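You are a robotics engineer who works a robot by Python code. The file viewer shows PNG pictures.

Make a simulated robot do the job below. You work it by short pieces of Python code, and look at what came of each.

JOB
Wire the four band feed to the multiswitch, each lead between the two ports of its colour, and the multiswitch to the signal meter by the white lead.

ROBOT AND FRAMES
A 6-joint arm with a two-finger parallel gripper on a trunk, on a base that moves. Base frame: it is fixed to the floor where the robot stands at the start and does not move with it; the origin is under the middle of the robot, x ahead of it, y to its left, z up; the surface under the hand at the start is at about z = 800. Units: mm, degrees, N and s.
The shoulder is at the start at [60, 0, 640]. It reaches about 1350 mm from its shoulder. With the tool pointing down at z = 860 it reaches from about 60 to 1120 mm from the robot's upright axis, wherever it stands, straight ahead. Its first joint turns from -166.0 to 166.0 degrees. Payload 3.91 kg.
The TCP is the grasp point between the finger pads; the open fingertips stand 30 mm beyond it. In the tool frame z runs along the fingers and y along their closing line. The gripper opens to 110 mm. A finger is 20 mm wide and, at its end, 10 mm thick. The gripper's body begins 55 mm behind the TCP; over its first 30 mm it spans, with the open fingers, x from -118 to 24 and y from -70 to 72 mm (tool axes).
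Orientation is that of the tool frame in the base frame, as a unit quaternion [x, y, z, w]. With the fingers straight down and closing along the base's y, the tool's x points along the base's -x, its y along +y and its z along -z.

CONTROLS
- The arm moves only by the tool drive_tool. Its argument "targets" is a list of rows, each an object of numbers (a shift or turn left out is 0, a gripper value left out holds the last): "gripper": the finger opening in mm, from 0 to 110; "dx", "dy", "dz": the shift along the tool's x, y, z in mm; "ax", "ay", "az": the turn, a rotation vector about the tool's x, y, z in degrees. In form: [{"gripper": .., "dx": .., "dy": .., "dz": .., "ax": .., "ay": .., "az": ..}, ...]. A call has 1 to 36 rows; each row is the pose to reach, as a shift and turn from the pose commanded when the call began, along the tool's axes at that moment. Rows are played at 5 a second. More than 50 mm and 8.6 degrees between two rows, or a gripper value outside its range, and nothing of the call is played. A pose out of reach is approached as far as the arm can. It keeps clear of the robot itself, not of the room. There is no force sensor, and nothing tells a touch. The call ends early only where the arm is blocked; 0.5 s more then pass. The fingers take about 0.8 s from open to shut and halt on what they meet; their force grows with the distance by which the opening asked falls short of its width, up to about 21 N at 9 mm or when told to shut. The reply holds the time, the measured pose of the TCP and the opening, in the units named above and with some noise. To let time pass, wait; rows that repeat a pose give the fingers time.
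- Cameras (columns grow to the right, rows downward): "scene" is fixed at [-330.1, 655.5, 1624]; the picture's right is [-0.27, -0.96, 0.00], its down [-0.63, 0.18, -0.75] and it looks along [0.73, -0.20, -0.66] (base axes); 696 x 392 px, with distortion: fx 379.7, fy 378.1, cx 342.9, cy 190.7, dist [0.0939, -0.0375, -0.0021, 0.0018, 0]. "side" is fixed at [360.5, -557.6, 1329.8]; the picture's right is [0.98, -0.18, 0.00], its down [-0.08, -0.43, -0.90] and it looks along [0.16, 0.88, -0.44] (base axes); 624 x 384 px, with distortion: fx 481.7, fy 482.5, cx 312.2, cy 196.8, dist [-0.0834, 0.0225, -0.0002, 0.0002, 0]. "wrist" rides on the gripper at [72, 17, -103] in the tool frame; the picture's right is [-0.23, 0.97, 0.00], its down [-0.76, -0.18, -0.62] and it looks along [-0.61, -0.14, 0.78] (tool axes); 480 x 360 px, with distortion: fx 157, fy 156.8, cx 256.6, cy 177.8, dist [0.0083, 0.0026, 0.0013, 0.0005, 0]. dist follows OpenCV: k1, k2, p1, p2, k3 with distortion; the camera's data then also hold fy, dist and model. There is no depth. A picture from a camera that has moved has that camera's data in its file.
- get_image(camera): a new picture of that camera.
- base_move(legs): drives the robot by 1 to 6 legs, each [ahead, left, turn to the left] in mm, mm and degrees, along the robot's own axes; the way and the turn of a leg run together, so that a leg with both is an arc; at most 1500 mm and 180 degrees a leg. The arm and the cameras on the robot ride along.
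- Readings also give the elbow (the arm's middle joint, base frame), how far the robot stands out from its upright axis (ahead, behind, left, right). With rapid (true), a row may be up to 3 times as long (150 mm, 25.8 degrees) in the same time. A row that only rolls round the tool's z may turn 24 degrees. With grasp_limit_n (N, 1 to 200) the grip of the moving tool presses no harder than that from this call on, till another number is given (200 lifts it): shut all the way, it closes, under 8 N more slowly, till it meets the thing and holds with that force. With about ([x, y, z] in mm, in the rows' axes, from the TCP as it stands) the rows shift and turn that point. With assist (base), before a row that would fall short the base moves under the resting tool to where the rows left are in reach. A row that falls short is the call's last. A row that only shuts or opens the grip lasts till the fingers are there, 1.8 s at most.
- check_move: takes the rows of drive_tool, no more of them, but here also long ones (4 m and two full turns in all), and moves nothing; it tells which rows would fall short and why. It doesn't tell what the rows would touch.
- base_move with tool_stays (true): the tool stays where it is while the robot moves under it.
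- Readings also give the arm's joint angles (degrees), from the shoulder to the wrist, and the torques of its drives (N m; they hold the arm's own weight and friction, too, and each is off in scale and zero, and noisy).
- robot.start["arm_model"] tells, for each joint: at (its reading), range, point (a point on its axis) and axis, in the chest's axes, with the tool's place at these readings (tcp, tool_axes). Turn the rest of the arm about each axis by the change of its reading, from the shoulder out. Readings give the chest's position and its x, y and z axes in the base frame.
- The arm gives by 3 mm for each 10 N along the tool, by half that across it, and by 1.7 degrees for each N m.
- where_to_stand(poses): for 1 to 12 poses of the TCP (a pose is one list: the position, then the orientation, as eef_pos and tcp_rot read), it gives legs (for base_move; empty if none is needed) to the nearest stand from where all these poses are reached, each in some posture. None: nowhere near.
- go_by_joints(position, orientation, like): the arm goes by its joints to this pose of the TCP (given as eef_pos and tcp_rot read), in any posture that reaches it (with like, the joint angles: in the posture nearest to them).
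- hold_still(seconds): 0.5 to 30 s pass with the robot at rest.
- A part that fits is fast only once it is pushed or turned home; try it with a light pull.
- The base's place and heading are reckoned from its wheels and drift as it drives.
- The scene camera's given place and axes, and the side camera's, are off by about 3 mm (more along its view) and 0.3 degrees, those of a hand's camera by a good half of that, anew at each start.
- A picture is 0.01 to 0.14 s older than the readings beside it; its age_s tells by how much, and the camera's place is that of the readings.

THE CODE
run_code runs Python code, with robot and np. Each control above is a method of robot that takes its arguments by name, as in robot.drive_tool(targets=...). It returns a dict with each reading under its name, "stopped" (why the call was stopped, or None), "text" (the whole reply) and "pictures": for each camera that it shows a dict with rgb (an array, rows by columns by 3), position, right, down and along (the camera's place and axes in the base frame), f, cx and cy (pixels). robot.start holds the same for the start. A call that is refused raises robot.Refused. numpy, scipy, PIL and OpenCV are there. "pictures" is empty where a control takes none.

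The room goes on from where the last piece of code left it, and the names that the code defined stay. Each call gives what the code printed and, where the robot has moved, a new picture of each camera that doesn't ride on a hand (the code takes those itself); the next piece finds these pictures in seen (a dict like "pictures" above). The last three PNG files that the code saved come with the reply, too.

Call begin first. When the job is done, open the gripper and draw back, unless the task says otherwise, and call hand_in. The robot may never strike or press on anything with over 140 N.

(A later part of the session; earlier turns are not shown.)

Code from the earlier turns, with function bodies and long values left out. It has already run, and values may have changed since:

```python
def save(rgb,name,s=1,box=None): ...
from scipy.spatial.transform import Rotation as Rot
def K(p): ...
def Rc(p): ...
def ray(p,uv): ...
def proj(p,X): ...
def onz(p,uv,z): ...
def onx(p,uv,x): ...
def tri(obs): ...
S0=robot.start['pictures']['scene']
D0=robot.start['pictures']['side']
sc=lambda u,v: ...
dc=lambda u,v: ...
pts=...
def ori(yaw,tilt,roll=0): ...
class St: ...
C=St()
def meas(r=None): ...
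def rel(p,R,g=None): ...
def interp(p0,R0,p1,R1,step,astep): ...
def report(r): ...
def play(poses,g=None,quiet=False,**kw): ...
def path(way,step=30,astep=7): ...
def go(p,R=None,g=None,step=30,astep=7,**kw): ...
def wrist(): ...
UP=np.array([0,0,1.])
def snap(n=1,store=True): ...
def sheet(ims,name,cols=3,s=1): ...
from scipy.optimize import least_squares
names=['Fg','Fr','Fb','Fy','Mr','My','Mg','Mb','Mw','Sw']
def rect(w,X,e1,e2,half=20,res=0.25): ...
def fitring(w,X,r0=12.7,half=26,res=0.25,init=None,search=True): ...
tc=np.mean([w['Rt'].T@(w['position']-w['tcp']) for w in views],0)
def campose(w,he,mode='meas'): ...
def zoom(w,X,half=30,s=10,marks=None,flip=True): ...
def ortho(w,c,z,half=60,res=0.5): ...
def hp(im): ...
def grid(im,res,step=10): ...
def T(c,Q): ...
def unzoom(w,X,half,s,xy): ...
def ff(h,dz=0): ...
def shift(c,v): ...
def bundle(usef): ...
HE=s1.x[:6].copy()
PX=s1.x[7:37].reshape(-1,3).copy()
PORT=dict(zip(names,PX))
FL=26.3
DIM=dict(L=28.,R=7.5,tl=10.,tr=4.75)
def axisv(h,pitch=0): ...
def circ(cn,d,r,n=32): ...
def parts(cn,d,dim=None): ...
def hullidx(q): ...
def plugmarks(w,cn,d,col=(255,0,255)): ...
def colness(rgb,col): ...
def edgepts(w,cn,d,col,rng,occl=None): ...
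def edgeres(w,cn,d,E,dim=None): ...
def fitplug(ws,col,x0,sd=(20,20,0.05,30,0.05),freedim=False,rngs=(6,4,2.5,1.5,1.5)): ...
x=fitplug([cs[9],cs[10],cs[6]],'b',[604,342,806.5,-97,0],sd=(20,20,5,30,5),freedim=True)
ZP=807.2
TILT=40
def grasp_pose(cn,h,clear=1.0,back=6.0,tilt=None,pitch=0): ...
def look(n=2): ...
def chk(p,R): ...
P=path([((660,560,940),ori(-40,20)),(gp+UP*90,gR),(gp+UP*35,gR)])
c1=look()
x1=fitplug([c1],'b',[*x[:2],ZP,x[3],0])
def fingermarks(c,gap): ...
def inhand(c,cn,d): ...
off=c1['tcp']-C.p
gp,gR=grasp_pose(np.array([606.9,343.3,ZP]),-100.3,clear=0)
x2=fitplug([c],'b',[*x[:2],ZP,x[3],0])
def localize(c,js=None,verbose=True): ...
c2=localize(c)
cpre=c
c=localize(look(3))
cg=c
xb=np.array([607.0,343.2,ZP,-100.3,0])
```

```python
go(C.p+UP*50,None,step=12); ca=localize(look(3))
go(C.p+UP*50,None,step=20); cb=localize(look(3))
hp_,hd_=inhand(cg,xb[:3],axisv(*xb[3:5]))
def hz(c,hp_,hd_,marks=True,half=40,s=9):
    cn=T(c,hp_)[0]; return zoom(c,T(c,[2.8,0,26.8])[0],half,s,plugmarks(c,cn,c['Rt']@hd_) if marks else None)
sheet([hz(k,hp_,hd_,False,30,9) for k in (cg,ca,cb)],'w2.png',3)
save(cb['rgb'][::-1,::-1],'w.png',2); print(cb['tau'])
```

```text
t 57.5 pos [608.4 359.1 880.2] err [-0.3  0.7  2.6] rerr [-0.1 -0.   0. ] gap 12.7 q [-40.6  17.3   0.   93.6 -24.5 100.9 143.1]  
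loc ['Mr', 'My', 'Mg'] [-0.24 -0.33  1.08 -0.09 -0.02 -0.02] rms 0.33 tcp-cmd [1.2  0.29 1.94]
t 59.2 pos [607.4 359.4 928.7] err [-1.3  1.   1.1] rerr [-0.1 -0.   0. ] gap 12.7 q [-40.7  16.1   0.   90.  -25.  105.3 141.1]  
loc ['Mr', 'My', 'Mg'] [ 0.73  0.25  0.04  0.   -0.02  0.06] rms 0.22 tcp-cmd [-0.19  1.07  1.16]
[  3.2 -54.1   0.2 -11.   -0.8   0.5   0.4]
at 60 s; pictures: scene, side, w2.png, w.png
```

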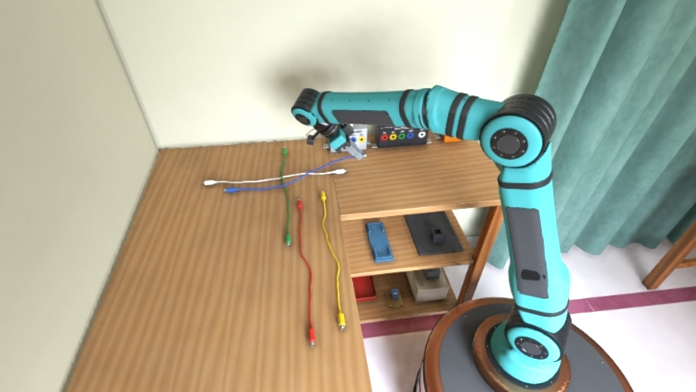

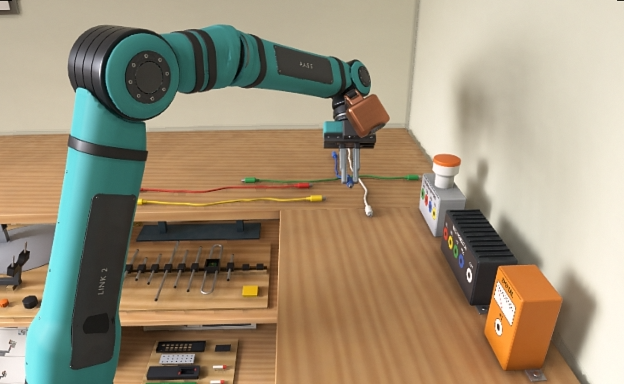

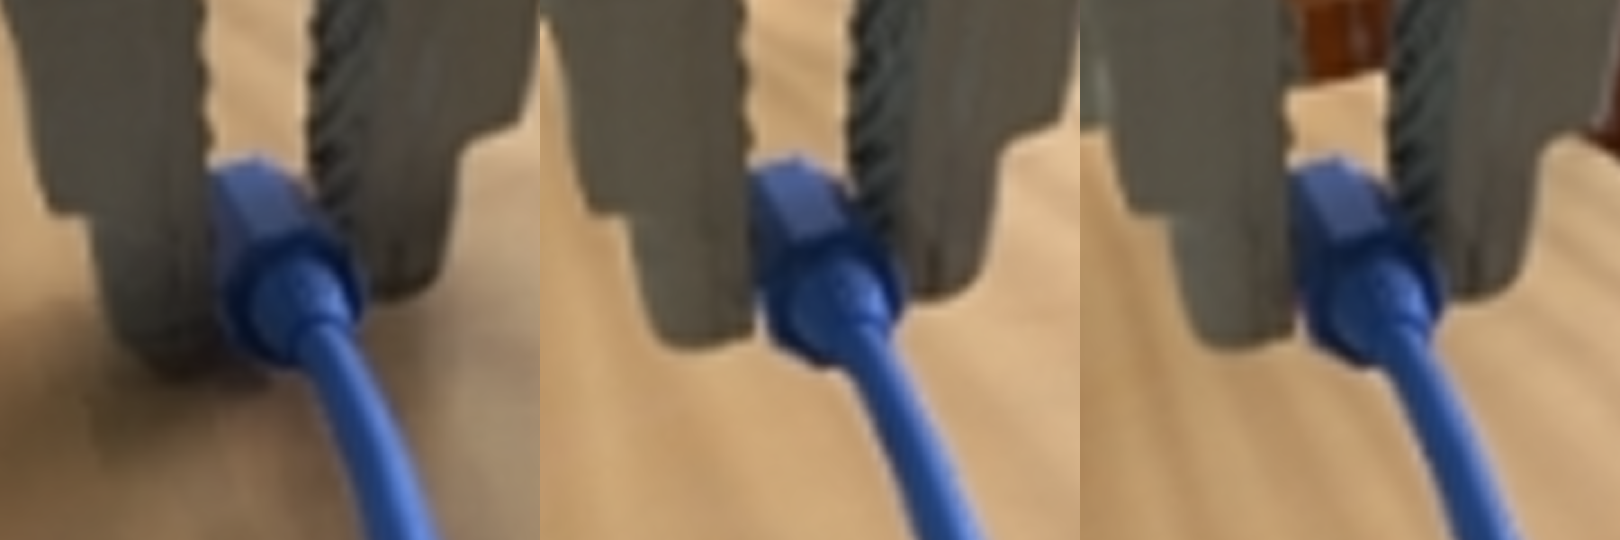

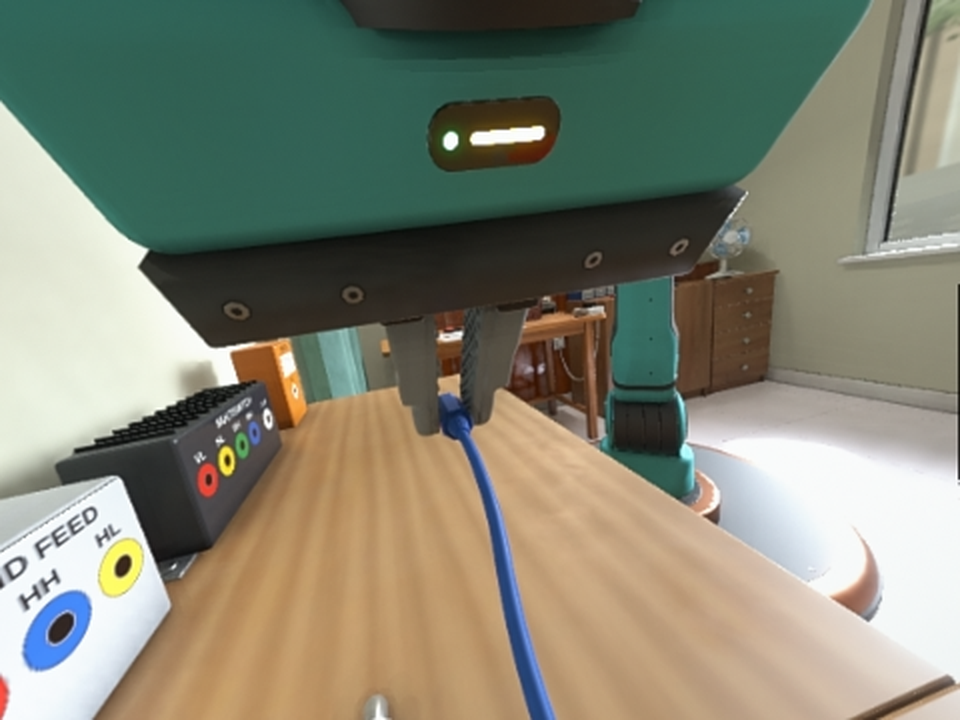

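```python
YAW=-7.55
A=axisv(YAW);Lf=np.array([-A[1],A[0],0])
def uv_(u,v,z): return A*u+Lf*v+UP*z
def touv(X): X=np.array(X); return np.array([X@A,X@Lf,X[2]])
OFF=np.array([0.,0.5,1.3])
def carry(cn,h,tilt=None):
    R=ori(h,tilt or TILT); return np.array(cn)-R@hp_-OFF,R
print(touv(T(cb,hp_)[0]))
play(path([carry(uv_(565,300,910),YAW-75),carry(uv_(600,230,905),YAW-35),carry(uv_(660,198,880),YAW)],step=15,astep=4))
c=localize(look(2)); save(c['rgb'][::-1,::-1],'w.png',2)
def fixed(n=1):
    out={}
    for k in ('scene','side'):
        ps=[robot.get_image(camera=k)['pictures'][k] for i in range(n)]; out[k]=dict(ps[0]); out[k]['rgb']=np.mean([q['rgb'].astype(float) for q in ps],0)
    return out
def overview(n=2):
    F=fixed(n); save(F['scene']['rgb'],'s.png',4,(190,95,490,275)); return F
F=overview()
```

```text
[555.2 421.2 906.4]
t 65.8 pos [665.  111.1 902.5] err [-0.4  0.   1.4] rerr [ 0.  -0.2  0.1] gap 12.7 q [-15.3  -7.6   0.  120.7 -28.2  32.   42.3]  
loc ['Mr', 'My', 'Mg'] [ 0.06  0.13  0.1   0.01 -0.01  0.  ] rms 0.2 tcp-cmd [-0.21  0.22  1.81]
at 67 s; pictures: scene, side, w.png, s.png
```

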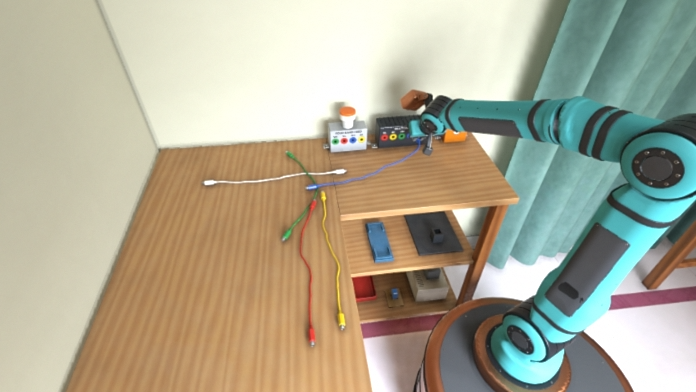

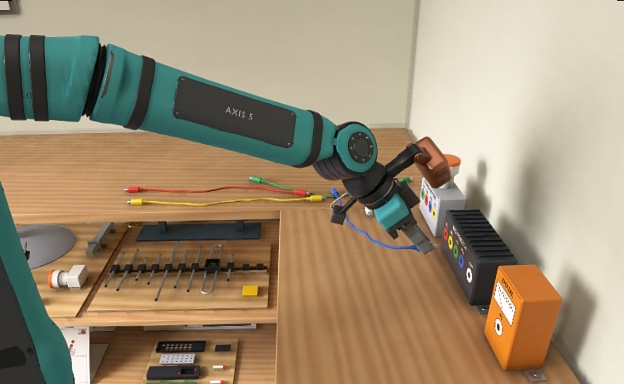

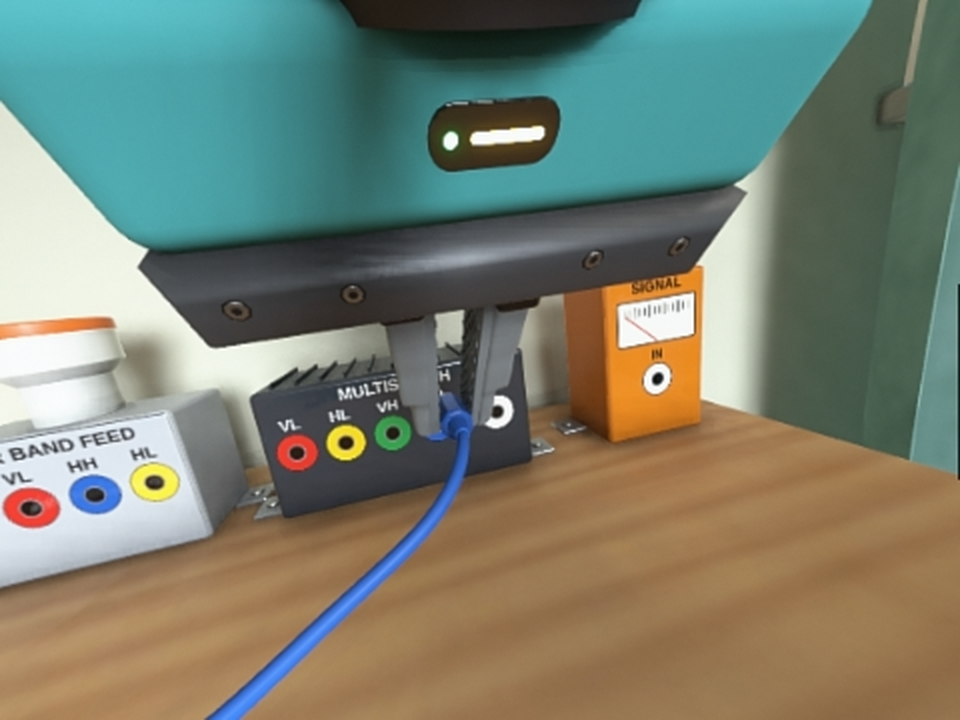

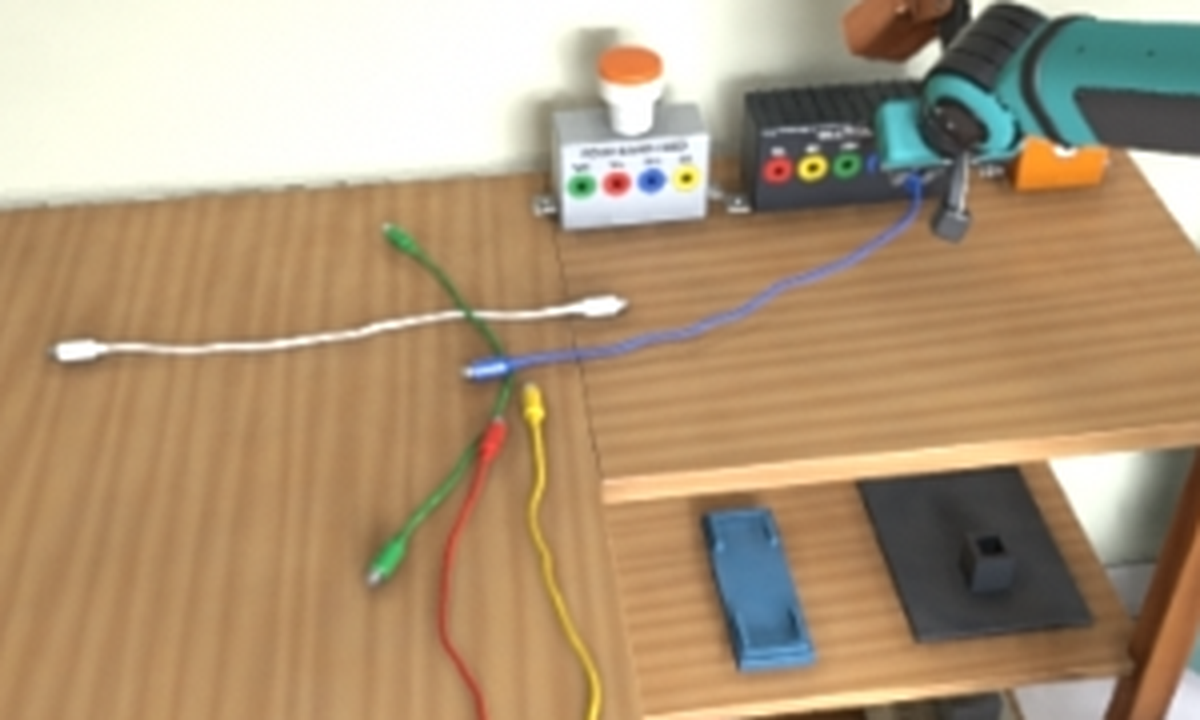

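```python
def shiftc(c,v):
    c=dict(c); c['position']=np.array(c['position'])+v[:3]; dR=Rot.from_rotvec(np.radians(v[3:6])).as_matrix(); c['right'],c['down'],c['along']=Rc(c)@dR.T; return c
def calib(img,init):
    ob=[(j,np.array(init[j])) for j in range(10)]
    for it in range(3):
        s=least_squares(lambda v:np.r_[np.concatenate([(proj(shiftc(img,v),PX[j])-uv)/0.15 for j,uv in ob]),v/[3,3,3,.3,.3,.3]],np.zeros(6))
        c=shiftc(img,s.x); print(s.x.round(2),np.sqrt((s.fun[:-6]**2).mean())*0.15,len(ob))
        ob=[]
        for j in range(10):
            uv,rad,inl,Xn=fitring(c,PX[j],r0=12.6,half=20,search=False)
            if inl>0.4: ob.append((j,uv))
    return s.x
VD=calib(D0,[dc(*pts[k][1]) for k in names]); VS=calib(S0,[sc(*pts[k][0]) for k in names])
def fixedc(n=2):
    F=fixed(n); return shiftc(F['scene'],VS),shiftc(F['side'],VD)
def tipoff(): return DIM['L']/2+DIM['tl']
port='Mb'
go(*carry(PORT[port]-A*(tipoff()+12),YAW),step=10)
c=localize(look(3)); Sx,Dx=fixedc(4)
cn=T(c,hp_)[0]; d=c['Rt']@hd_
print('tip rel port',touv(cn+d*tipoff())-touv(PORT[port]),d)
sheet([zoom(Dx,cn,25,14,None,False),zoom(Dx,cn,25,14,plugmarks(Dx,cn,d)+fingermarks(c,12.7)+[(circ(PORT[port],A,4.75),(0,255,255),1)],False)],'w.png',2)
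sheet([zoom(c,cn,25,14),zoom(c,cn,25,14,plugmarks(c,cn,d)+[(circ(PORT[port],A,4.75),(0,255,255),1)])],'w2.png',2)
```

```text
[-0.6 -0.7  3.6 -0.3 -0.1 -0.1] 0.1507587993227728 10
[ 1.5 -1.8 -0.6 -0.  -0.1 -0.1] 0.10286603916008134 10
[ 1.2 -1.4 -0.5 -0.  -0.1 -0.1] 0.17948879087229372 10
[-0.4  0.2 -0.7 -0.1  0.2  0.1] 0.10347070784427166 10
[ 0.  -0.3 -0.8  0.1  0.1 -0. ] 0.07991805992038015 10
[ 0.6 -1.1 -1.2  0.1  0.1 -0. ] 0.13852759944000945 10
t 68.3 pos [701.7 107.1 871.4] err [0.2 0.2 1.4] rerr [-0.1 -0.2 -0. ] gap 12.7 q [-13.7  -3.2   0.  119.9 -29.7  28.2  43.1]  
loc ['Mr', 'My', 'Mg'] [ 0.2  -0.06  0.52  0.02 -0.03 -0.01] rms 0.22 tcp-cmd [ 1.06 -1.25  1.08]
tip rel port [-10.7  -1.5  -0.2] [ 1.  -0.1  0. ]
at 69 s; pictures: scene, side, w.png, w2.png
```

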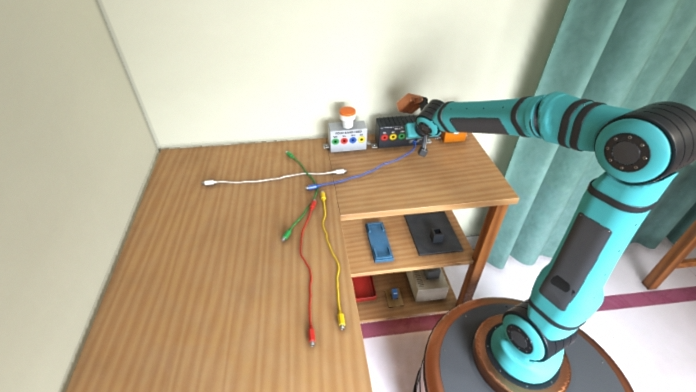

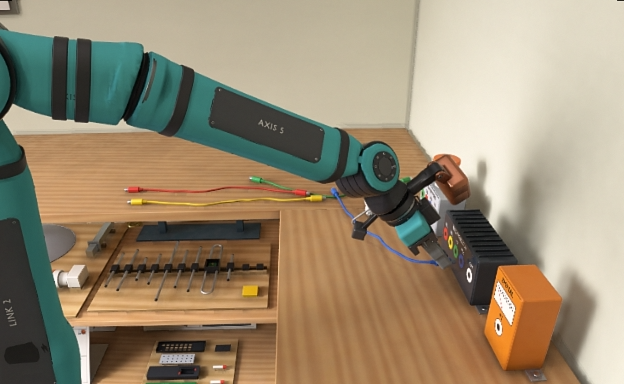

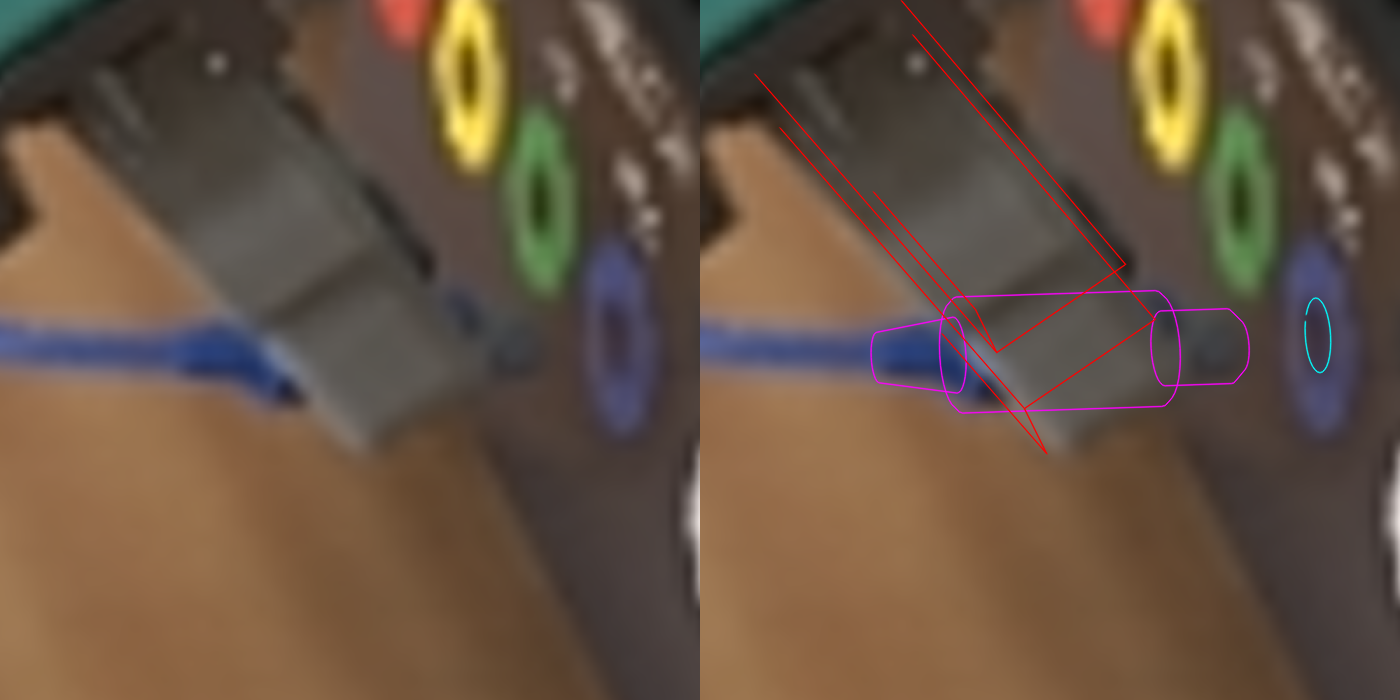

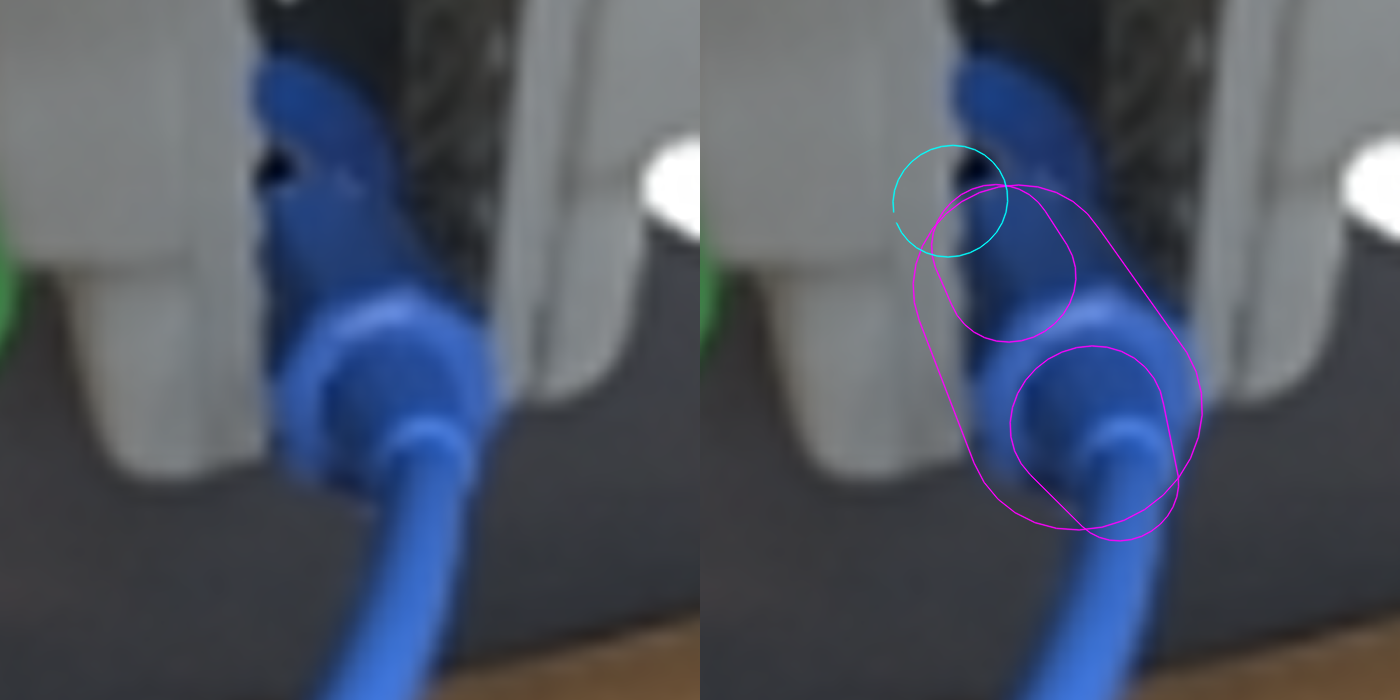

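```python
UPT=ori(0,TILT).T@UP; FWT=ori(0,TILT).T@np.array([1.,0,0])
hp_=hp_+0.8*UPT; hp_[1]=0; hd_=FWT.copy()
def tiprel(c,port):
    cn=T(c,hp_)[0]; d=c['Rt']@hd_; return touv(cn+d*tipoff())-touv(PORT[port])
def status(port,n=2,tag=''):
    c=localize(look(n),js=[j for j in range(10) if names[j]!=port],verbose=False); e=tiprel(c,port)
    ec=touv(C.p+C.R@(hp_+hd_*tipoff()))-touv(PORT[port]); d=touv(c['Rt']@hd_)
    with np.printoptions(precision=2): print(tag,'tip',e,'cmd',ec,'yaw/pitch',np.degrees(d[1:]),'gap',c['gap'],'tau',c['tau'][[0,1,3,5]])
    return c,e
def align(port,u,tol=0.25,n=5):
    for i in range(n):
        c,e=status(port)
        de=np.array([u,0,0])-e
        if abs(de[1])<tol and abs(de[2])<tol and abs(de[0])<1: break
        go(C.p+uv_(*de),None,step=5,quiet=True)
    return c,e
c,e=align(port,-3)
def show(c,port,name='w2.png',side=True):
    cn=T(c,hp_)[0]; d=c['Rt']@hd_; ring=[(circ(PORT[port],A,4.75),(0,255,255),1),(circ(cn-d*DIM['L']/2,d,DIM['R']),(255,255,0),1)]
    ims=[zoom(c,cn,25,12),zoom(c,cn,25,12,plugmarks(c,cn,d)+ring)]
    if side:
        Sx,Dx=fixedc(4); Dx['rgb']=255*(Dx['rgb']/255)**0.7
        ims+=[zoom(Dx,cn,20,15,None,False),zoom(Dx,cn,20,15,plugmarks(Dx,cn,d)+ring[:1],False)]
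    sheet(ims,name,2)
show(c,port)
```

```text
tip [-10.66  -1.5    0.7 ] cmd [-11.93  -0.45  -0.5 ] yaw/pitch [0.07 0.17] gap 12.7 tau [  3.26 -28.65 -12.01  -0.84]
 tip [-3.56  0.38  0.39] cmd [-4.27  1.05 -1.2 ] yaw/pitch [-0.02  0.17] gap 12.7 tau [  3.22 -29.99 -11.96  -0.74]
 tip [-3.03  0.34  0.61] cmd [-3.72  0.67 -1.59] yaw/pitch [-0.05  0.13] gap 12.7 tau [  3.04 -30.03 -11.74  -0.77]
 tip [-3.35 -0.04  0.29] cmd [-3.69  0.33 -2.2 ] yaw/pitch [-0.07  0.13] gap 12.7 tau [  2.77 -30.06 -11.63  -0.79]
 tip [-3.58  0.63 -1.01] cmd [-3.34  0.37 -2.49] yaw/pitch [-0.15  0.17] gap 12.9 tau [  3.26 -29.95 -11.78  -0.73]
at 74 s; pictures: scene, side, w2.png
```

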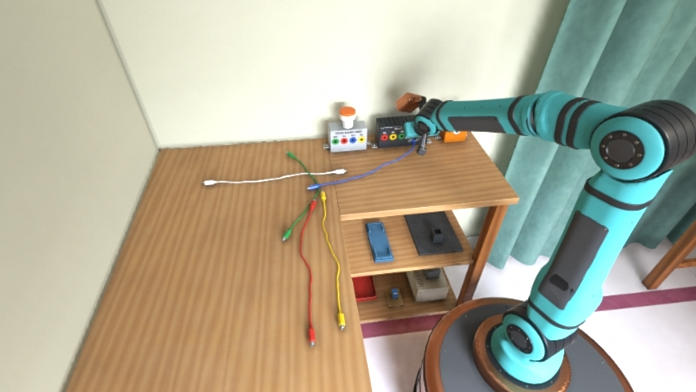

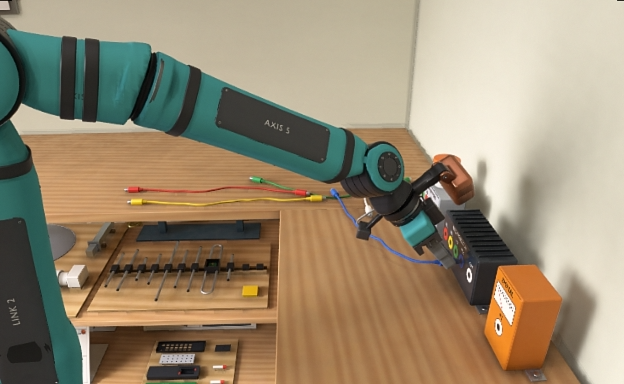

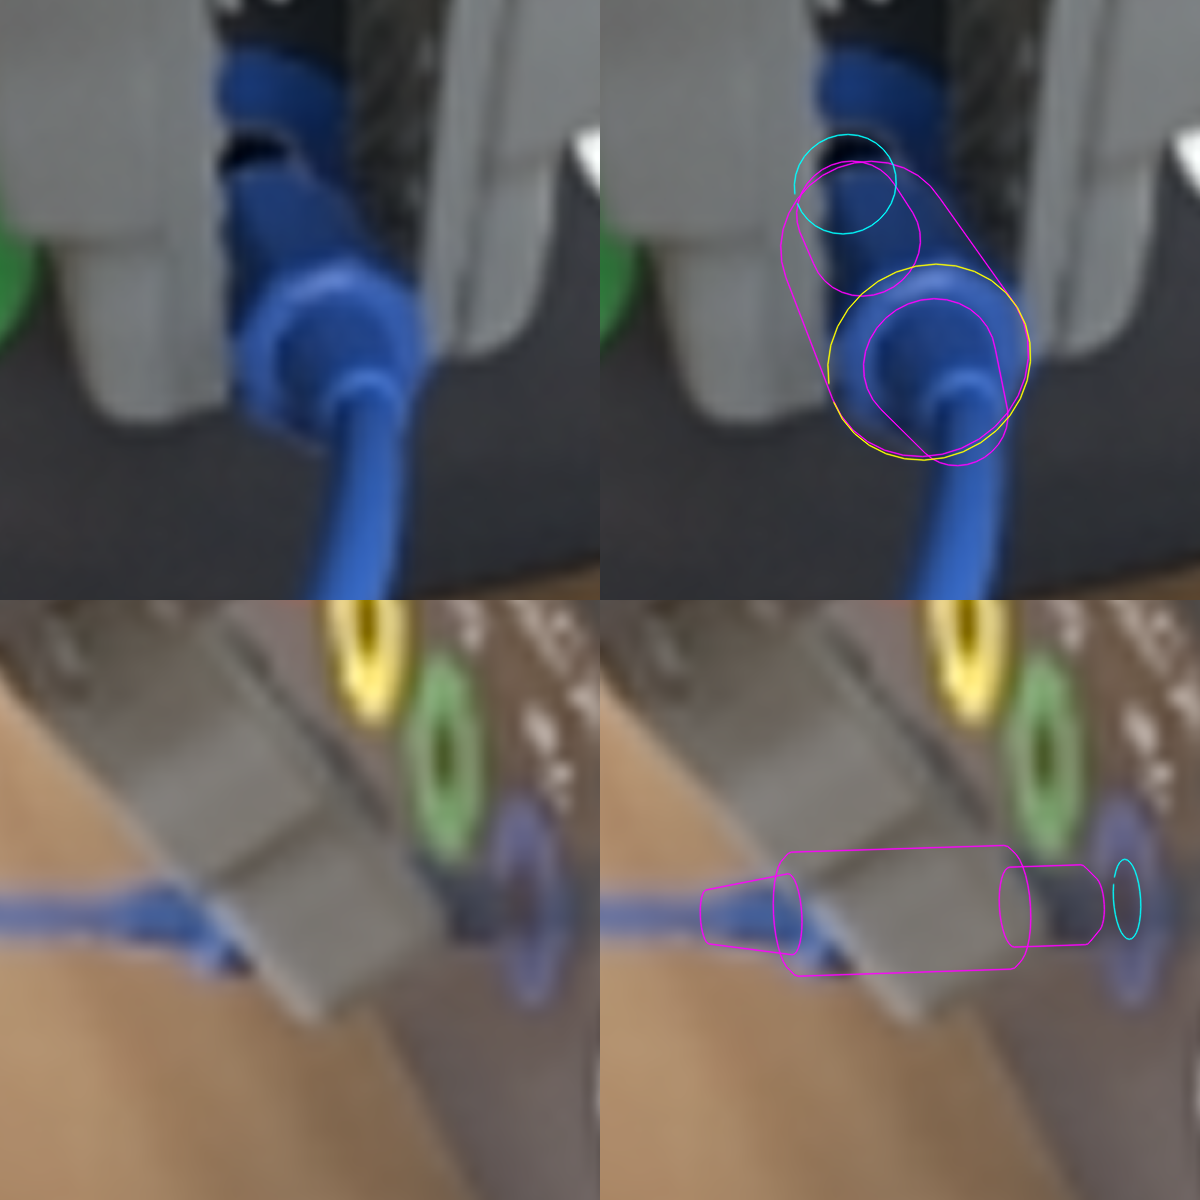

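```python
c,e=status(port)
for i in range(4):
    go(C.p+A*3,None,step=3,quiet=True); c,e=status(port)
    ec=touv(C.p+C.R@(hp_+hd_*tipoff()))-touv(PORT[port])
    if ec[0]-e[0]>2.5: break
show(c,port)
```

```text
tip [-2.26 -0.17  0.01] cmd [-2.77 -0.26 -1.48] yaw/pitch [0.   0.12] gap 12.9 tau [  3.06 -30.14 -11.6   -0.75]
 tip [0.45 0.54 0.15] cmd [ 0.23 -0.26 -1.48] yaw/pitch [0.04 0.13] gap 12.9 tau [  4.01 -31.57 -12.81  -0.8 ]
 tip [2.33 0.46 0.25] cmd [ 3.23 -0.26 -1.48] yaw/pitch [ 0.03 -0.09] gap 12.9 tau [  4.7  -31.11 -13.39  -1.14]
 tip [3.87 0.47 0.22] cmd [ 6.23 -0.26 -1.48] yaw/pitch [ 0.1  -0.31] gap 12.9 tau [  5.69 -30.29 -14.39  -1.44]
 tip [6.38 0.41 0.22] cmd [ 9.23 -0.26 -1.48] yaw/pitch [ 0.18 -0.23] gap 12.9 tau [  6.5  -28.82 -13.56  -1.43]
at 79 s; pictures: scene, side, w2.png
```

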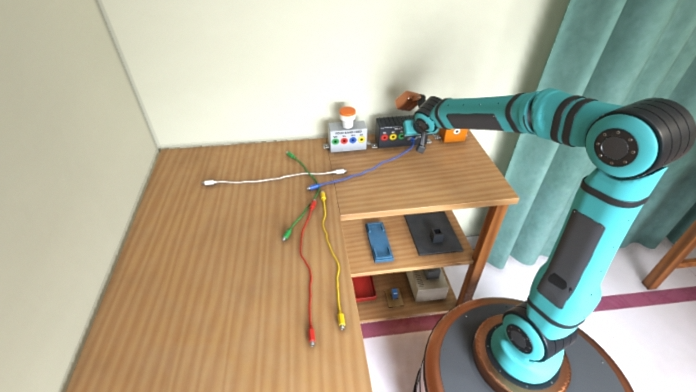

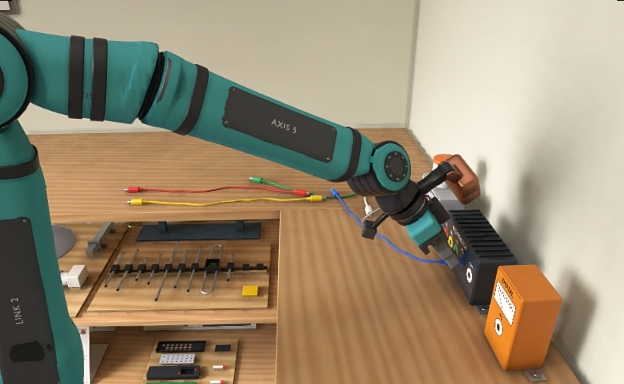

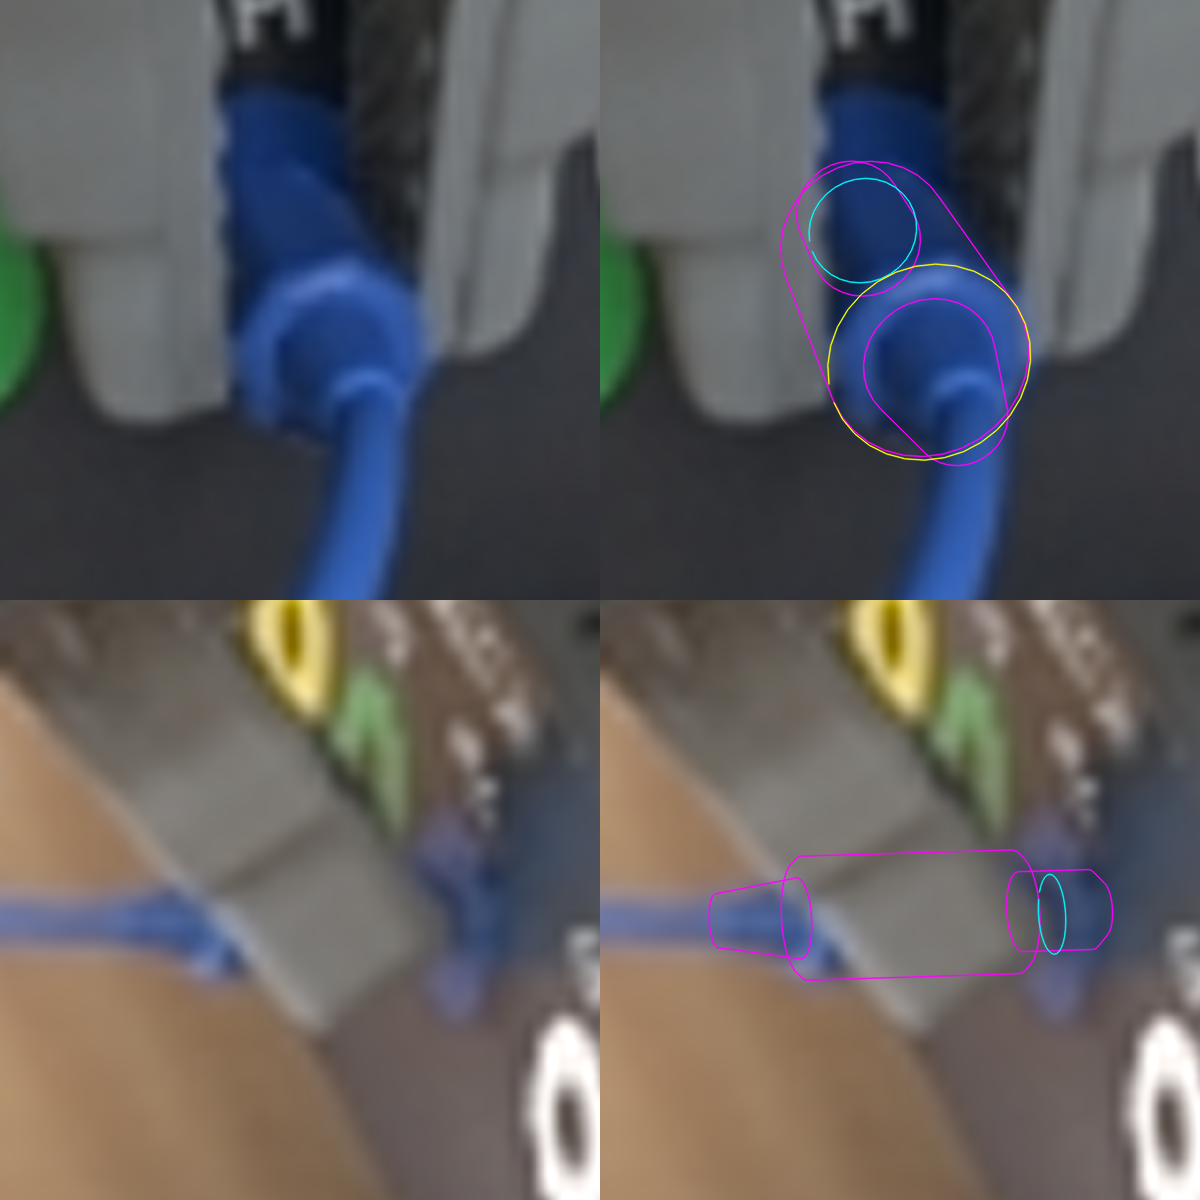

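```python
for i in range(5):
    e0=e
    go(C.p+A*2,None,step=3,quiet=True); c,e=status(port)
    ec=touv(C.p+C.R@(hp_+hd_*tipoff()))-touv(PORT[port])
    if ec[0]-e[0]>4.8: break
show(c,port)
```

```text
tip [8.67 0.4  0.21] cmd [11.23 -0.26 -1.48] yaw/pitch [ 0.13 -0.38] gap 12.9 tau [  6.39 -31.7  -15.3   -1.75]
 tip [9.16 0.4  0.18] cmd [13.23 -0.26 -1.48] yaw/pitch [ 0.07 -0.48] gap 12.9 tau [  6.87 -28.77 -16.1   -2.04]
 tip [9.21 0.34 0.18] cmd [15.23 -0.26 -1.48] yaw/pitch [ 0.09 -0.66] gap 12.9 tau [  8.33 -27.79 -17.99  -2.79]
at 82 s; pictures: scene, side, w2.png
```

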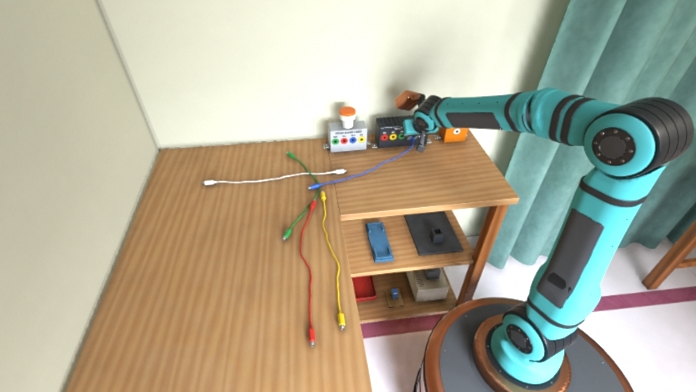

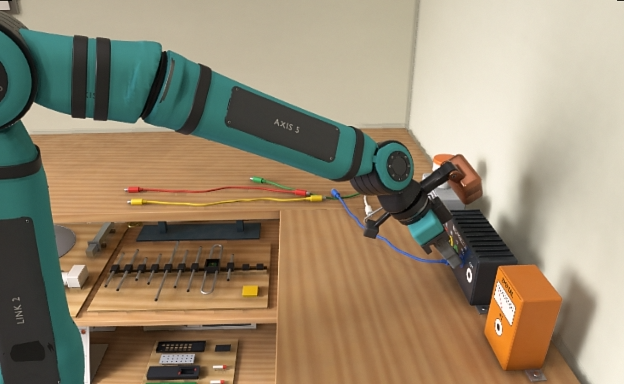

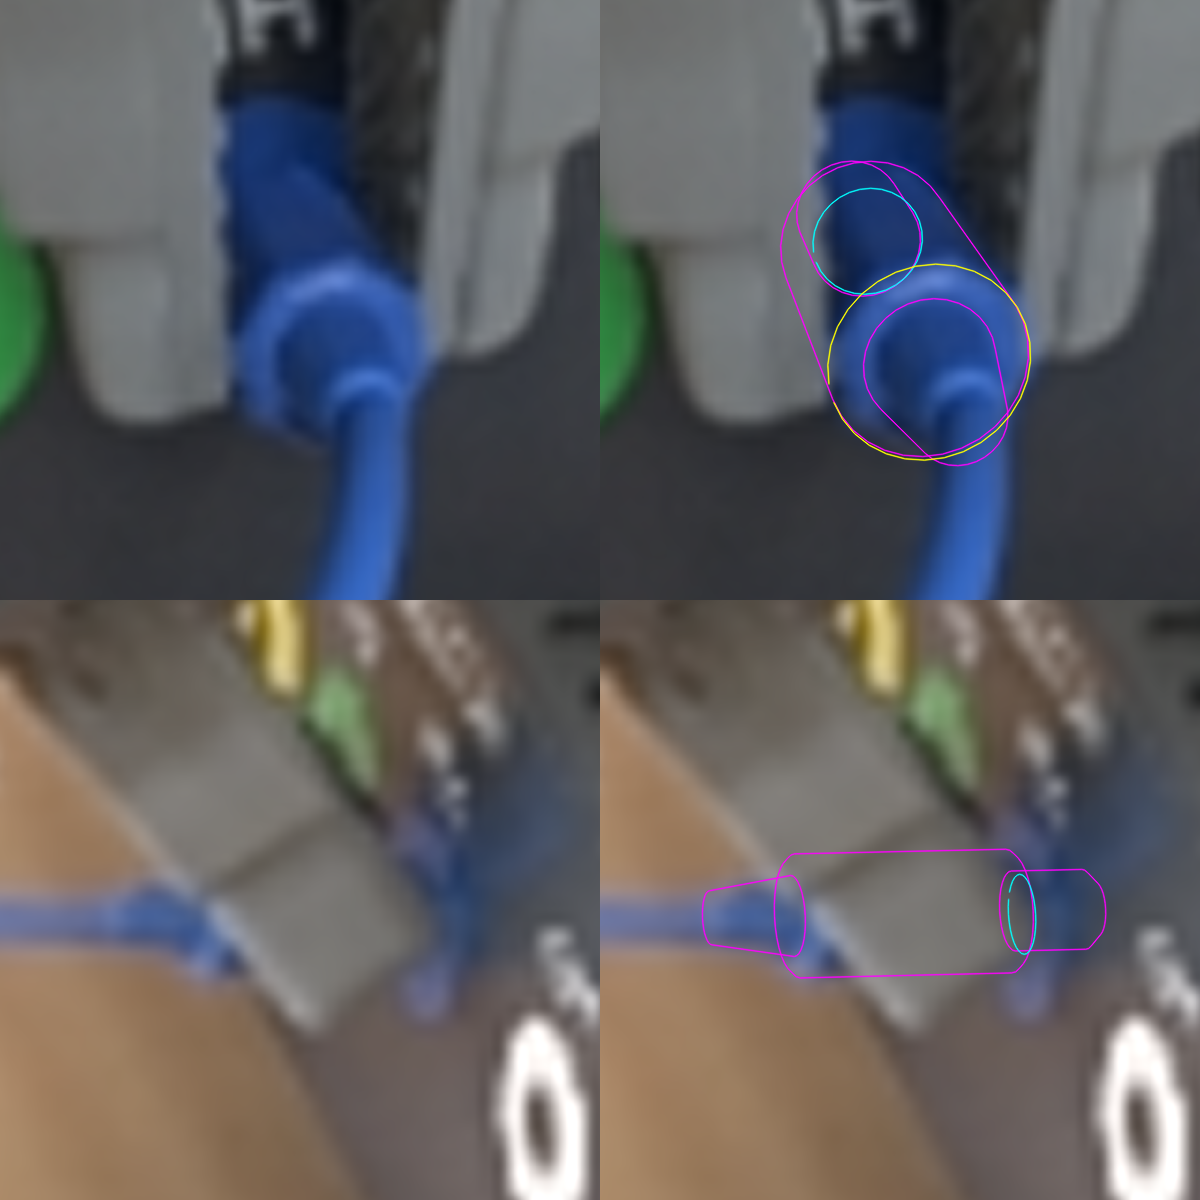

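```python
for du in [-4,-2.5,-1.5]:
    go(C.p+A*du,None,step=2,quiet=True); c,e=status(port)
```

```text
tip [9.22 0.34 0.19] cmd [11.23 -0.26 -1.48] yaw/pitch [ 0.04 -0.12] gap 12.9 tau [  5.84 -30.32 -13.39  -1.31]
 tip [9.2  0.32 0.23] cmd [ 8.73 -0.26 -1.48] yaw/pitch [0.17 0.27] gap 12.9 tau [  5.19 -32.43  -9.99   0.09]
 tip [9.16 0.32 0.27] cmd [ 7.23 -0.26 -1.48] yaw/pitch [0.16 0.4 ] gap 12.9 tau [  3.98 -35.39  -9.38   0.67]
at 85 s; pictures: scene, side
```

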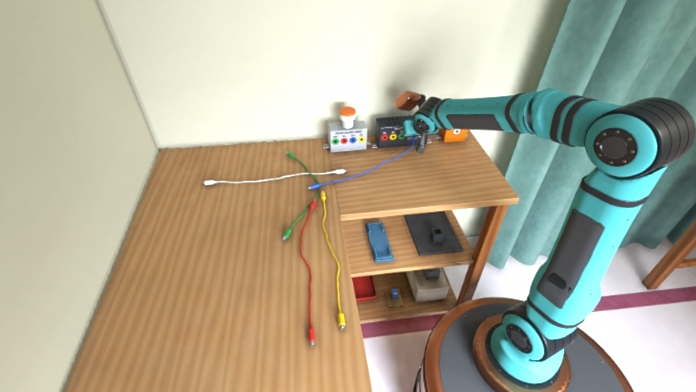

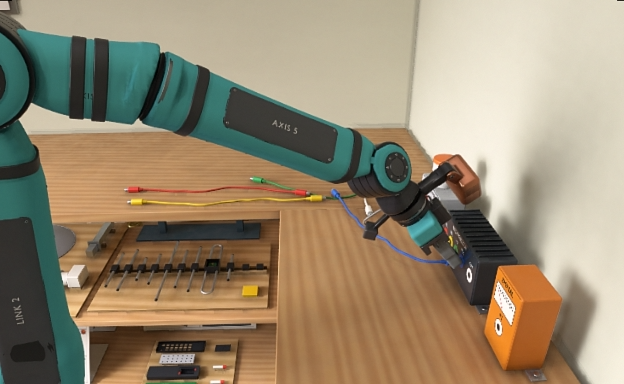

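```python
go(C.p+A*7,None,step=3,quiet=True); c,e=status(port)
go(C.p-A*4,None,step=3,quiet=True); c,e=status(port)
play([(C.p,C.R)],g=23)
go(C.p+UP*25-A*6,None,step=8,quiet=True)
go(C.p+UP*25-A*20,None,step=15,quiet=True)
c=localize(look(3)); Sx,Dx=fixedc(4)
def seated(k): return PORT[k]-A*DIM['L']/2
Dx['rgb']=255*(Dx['rgb']/255)**0.7
sheet([zoom(c,seated(port),25,12),zoom(c,seated(port),25,12,plugmarks(c,seated(port),A)),zoom(Dx,seated(port),20,15,None,False),zoom(Dx,seated(port),20,15,plugmarks(Dx,seated(port),A),False)],'w2.png',2)
F=overview()
```

```text
tip [9.22 0.35 0.17] cmd [14.23 -0.26 -1.48] yaw/pitch [-0.06 -0.54] gap 12.9 tau [  6.15 -28.01 -17.11  -2.65]
 tip [9.23 0.36 0.21] cmd [10.23 -0.26 -1.48] yaw/pitch [-0.01  0.05] gap 12.9 tau [  5.03 -30.64 -12.11  -0.85]
t 88.5 pos [724.1 104.5 871.2] err [0.6 0.3 2.2] rerr [0.1 0.  0. ] gap 22.4 q [-12.9  -1.3   0.  117.9 -28.5  28.   41.5]  
loc ['Mr', 'My', 'Mg', 'Mb', 'Mw'] [-0.71 -0.39  0.73  0.04 -0.02 -0.06] rms 0.28 tcp-cmd [-0.35 -1.03  0.3 ]
at 91 s; pictures: scene, side, w2.png, s.png
```

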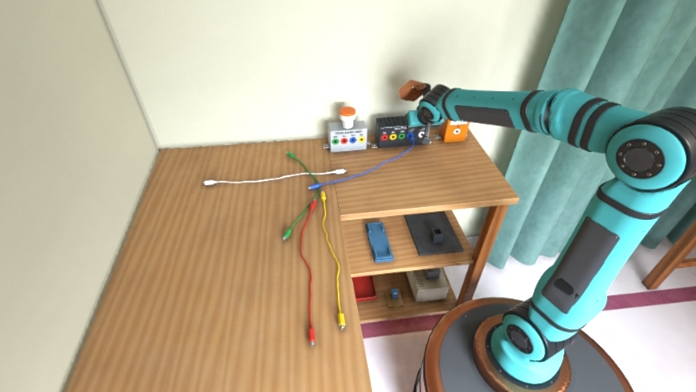

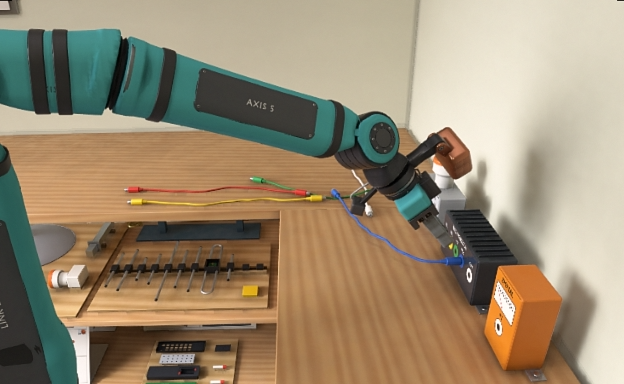

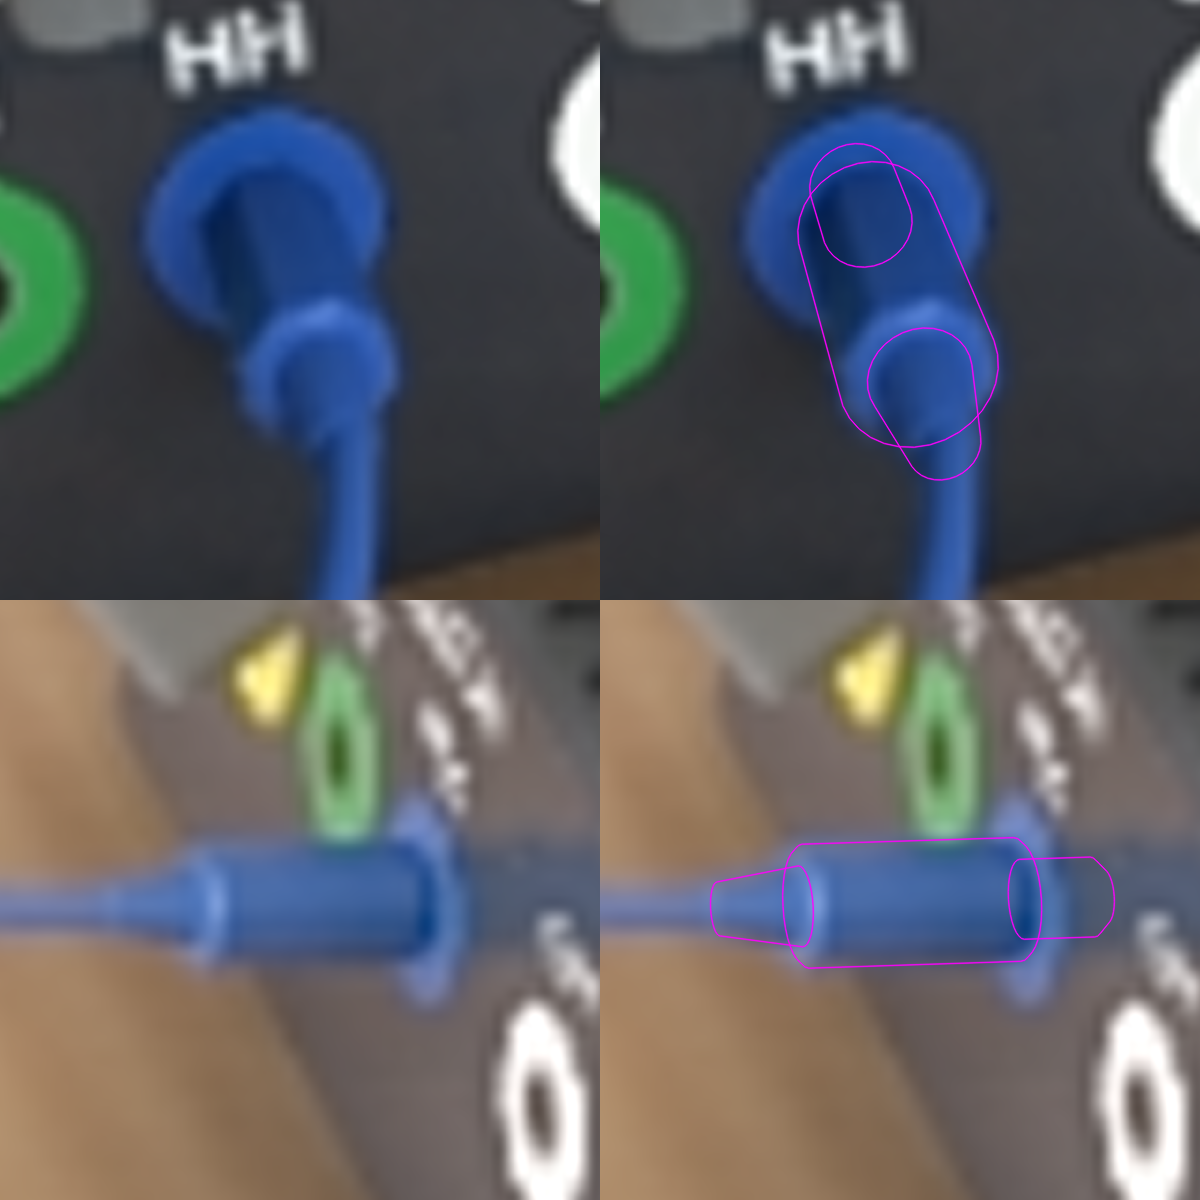

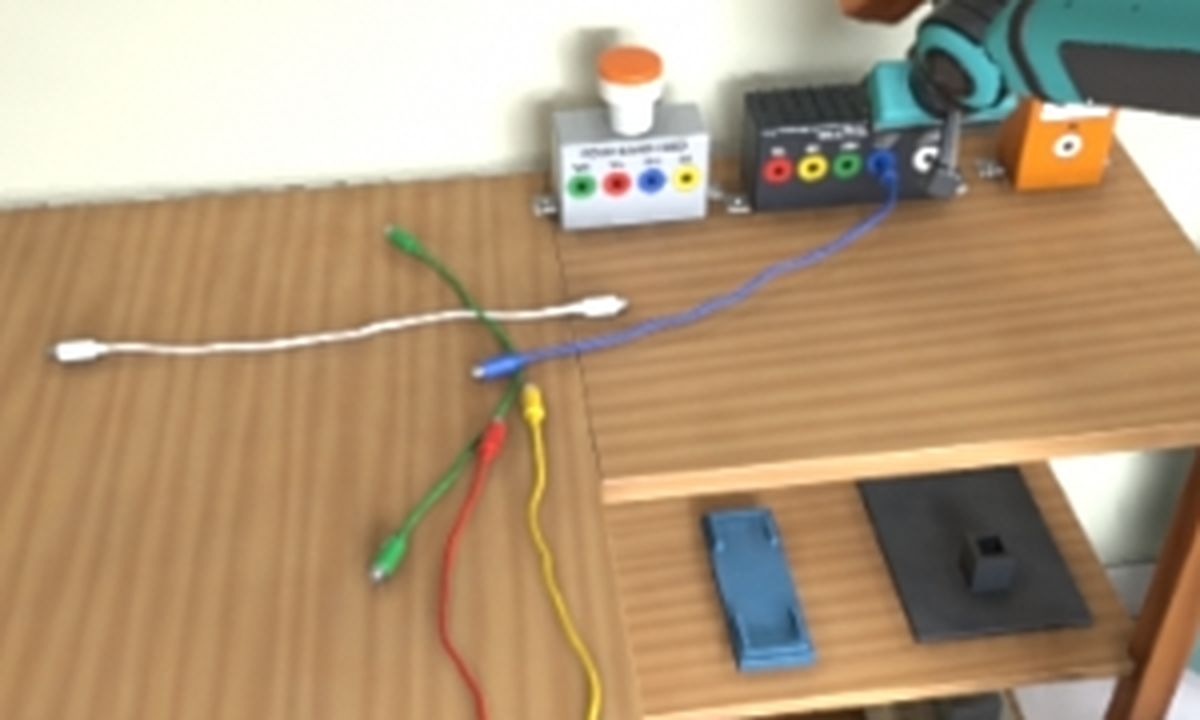

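```python
def sguess(xy_tip,xy_rear,Sx=None,box=(190,95),s=4):
    Sx=shiftc(S0,VS); f=lambda q:onz(Sx,((q[0]+.5)/s-.5+box[0],(q[1]+.5)/s-.5+box[1]),ZP)
    a,b=f(xy_tip),f(xy_rear); d=(a-b)/np.linalg.norm(a-b); h=np.degrees(np.arctan2(d[1],d[0]))
    return np.array([*(a-d*tipoff()),h,0])
def viewpose(X,h,tilt=20,z=865,dep=60):
    R=ori(h,tilt); co=R@(tc+HE[:3]); cz=z+co[2]; cam=np.array([X[0],X[1],cz])-axisv(h)*(cz-ZP)/np.tan(np.radians(dep))
    return cam-co,R
xg=sguess((475,375),(520,362)); print(xg,touv(xg[:3]))
v1=viewpose(xg,0,20,870,62); v2=viewpose(xg,50,20,870,62); print(v1[0],v2[0])
play(path([(C.p-A*70+UP*30,None),(v1[0]+UP*50-A*30,v1[1]),v1]),g=34); k1=localize(look(2))
go(*v2); k2=localize(look(2))
x=fitplug([k1,k2],'b',xg,sd=(20,20,2,30,8),rngs=(10,6,4,2.5,1.5,1.5))
def showfit(ks,x,name='w2.png',half=45,s=6):
    sheet([zoom(k,x[:3],half,s,plugmarks(k,x[:3],axisv(*x[3:5]))) for k in ks],name,len(ks))
showfit([k1,k2],x); sheet([k['rgb'][::-1,::-1] for k in (k1,k2)],'w.png',2,1.6)
```

```text
[609.3 490.  807.2  99.    0. ] [539.7 565.8 807.2]
[641.2 472.  870. ] [643.7 502.9 870. ]
t 95.7 pos [640.  471.1 872.7] err [-1.2 -0.9  2.7] rerr [-0.1 -0.1 -0.1] gap 33.7 q [-42.9  11.2   0.   98.8 -16.6  56.   50.7]  
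loc ['Mr', 'My', 'Mg'] [-0.23  0.21 -0.23  0.01  0.02 -0.03] rms 0.29 tcp-cmd [-2.07 -0.93  1.69]
t 98.3 pos [642.7 503.  872.9] err [-1.   0.1  2.9] rerr [-0.4 -0.3 -0.1] gap 33.7 q [-40.1  11.7   0.   98.2   3.9  50.2 -11.8]  
no ports
plug [610.45 494.33 806.51  96.6   -0.93  27.2    7.35] n [90, 87] rms 0.4
at 99 s; pictures: scene, side, w2.png, w.png
```

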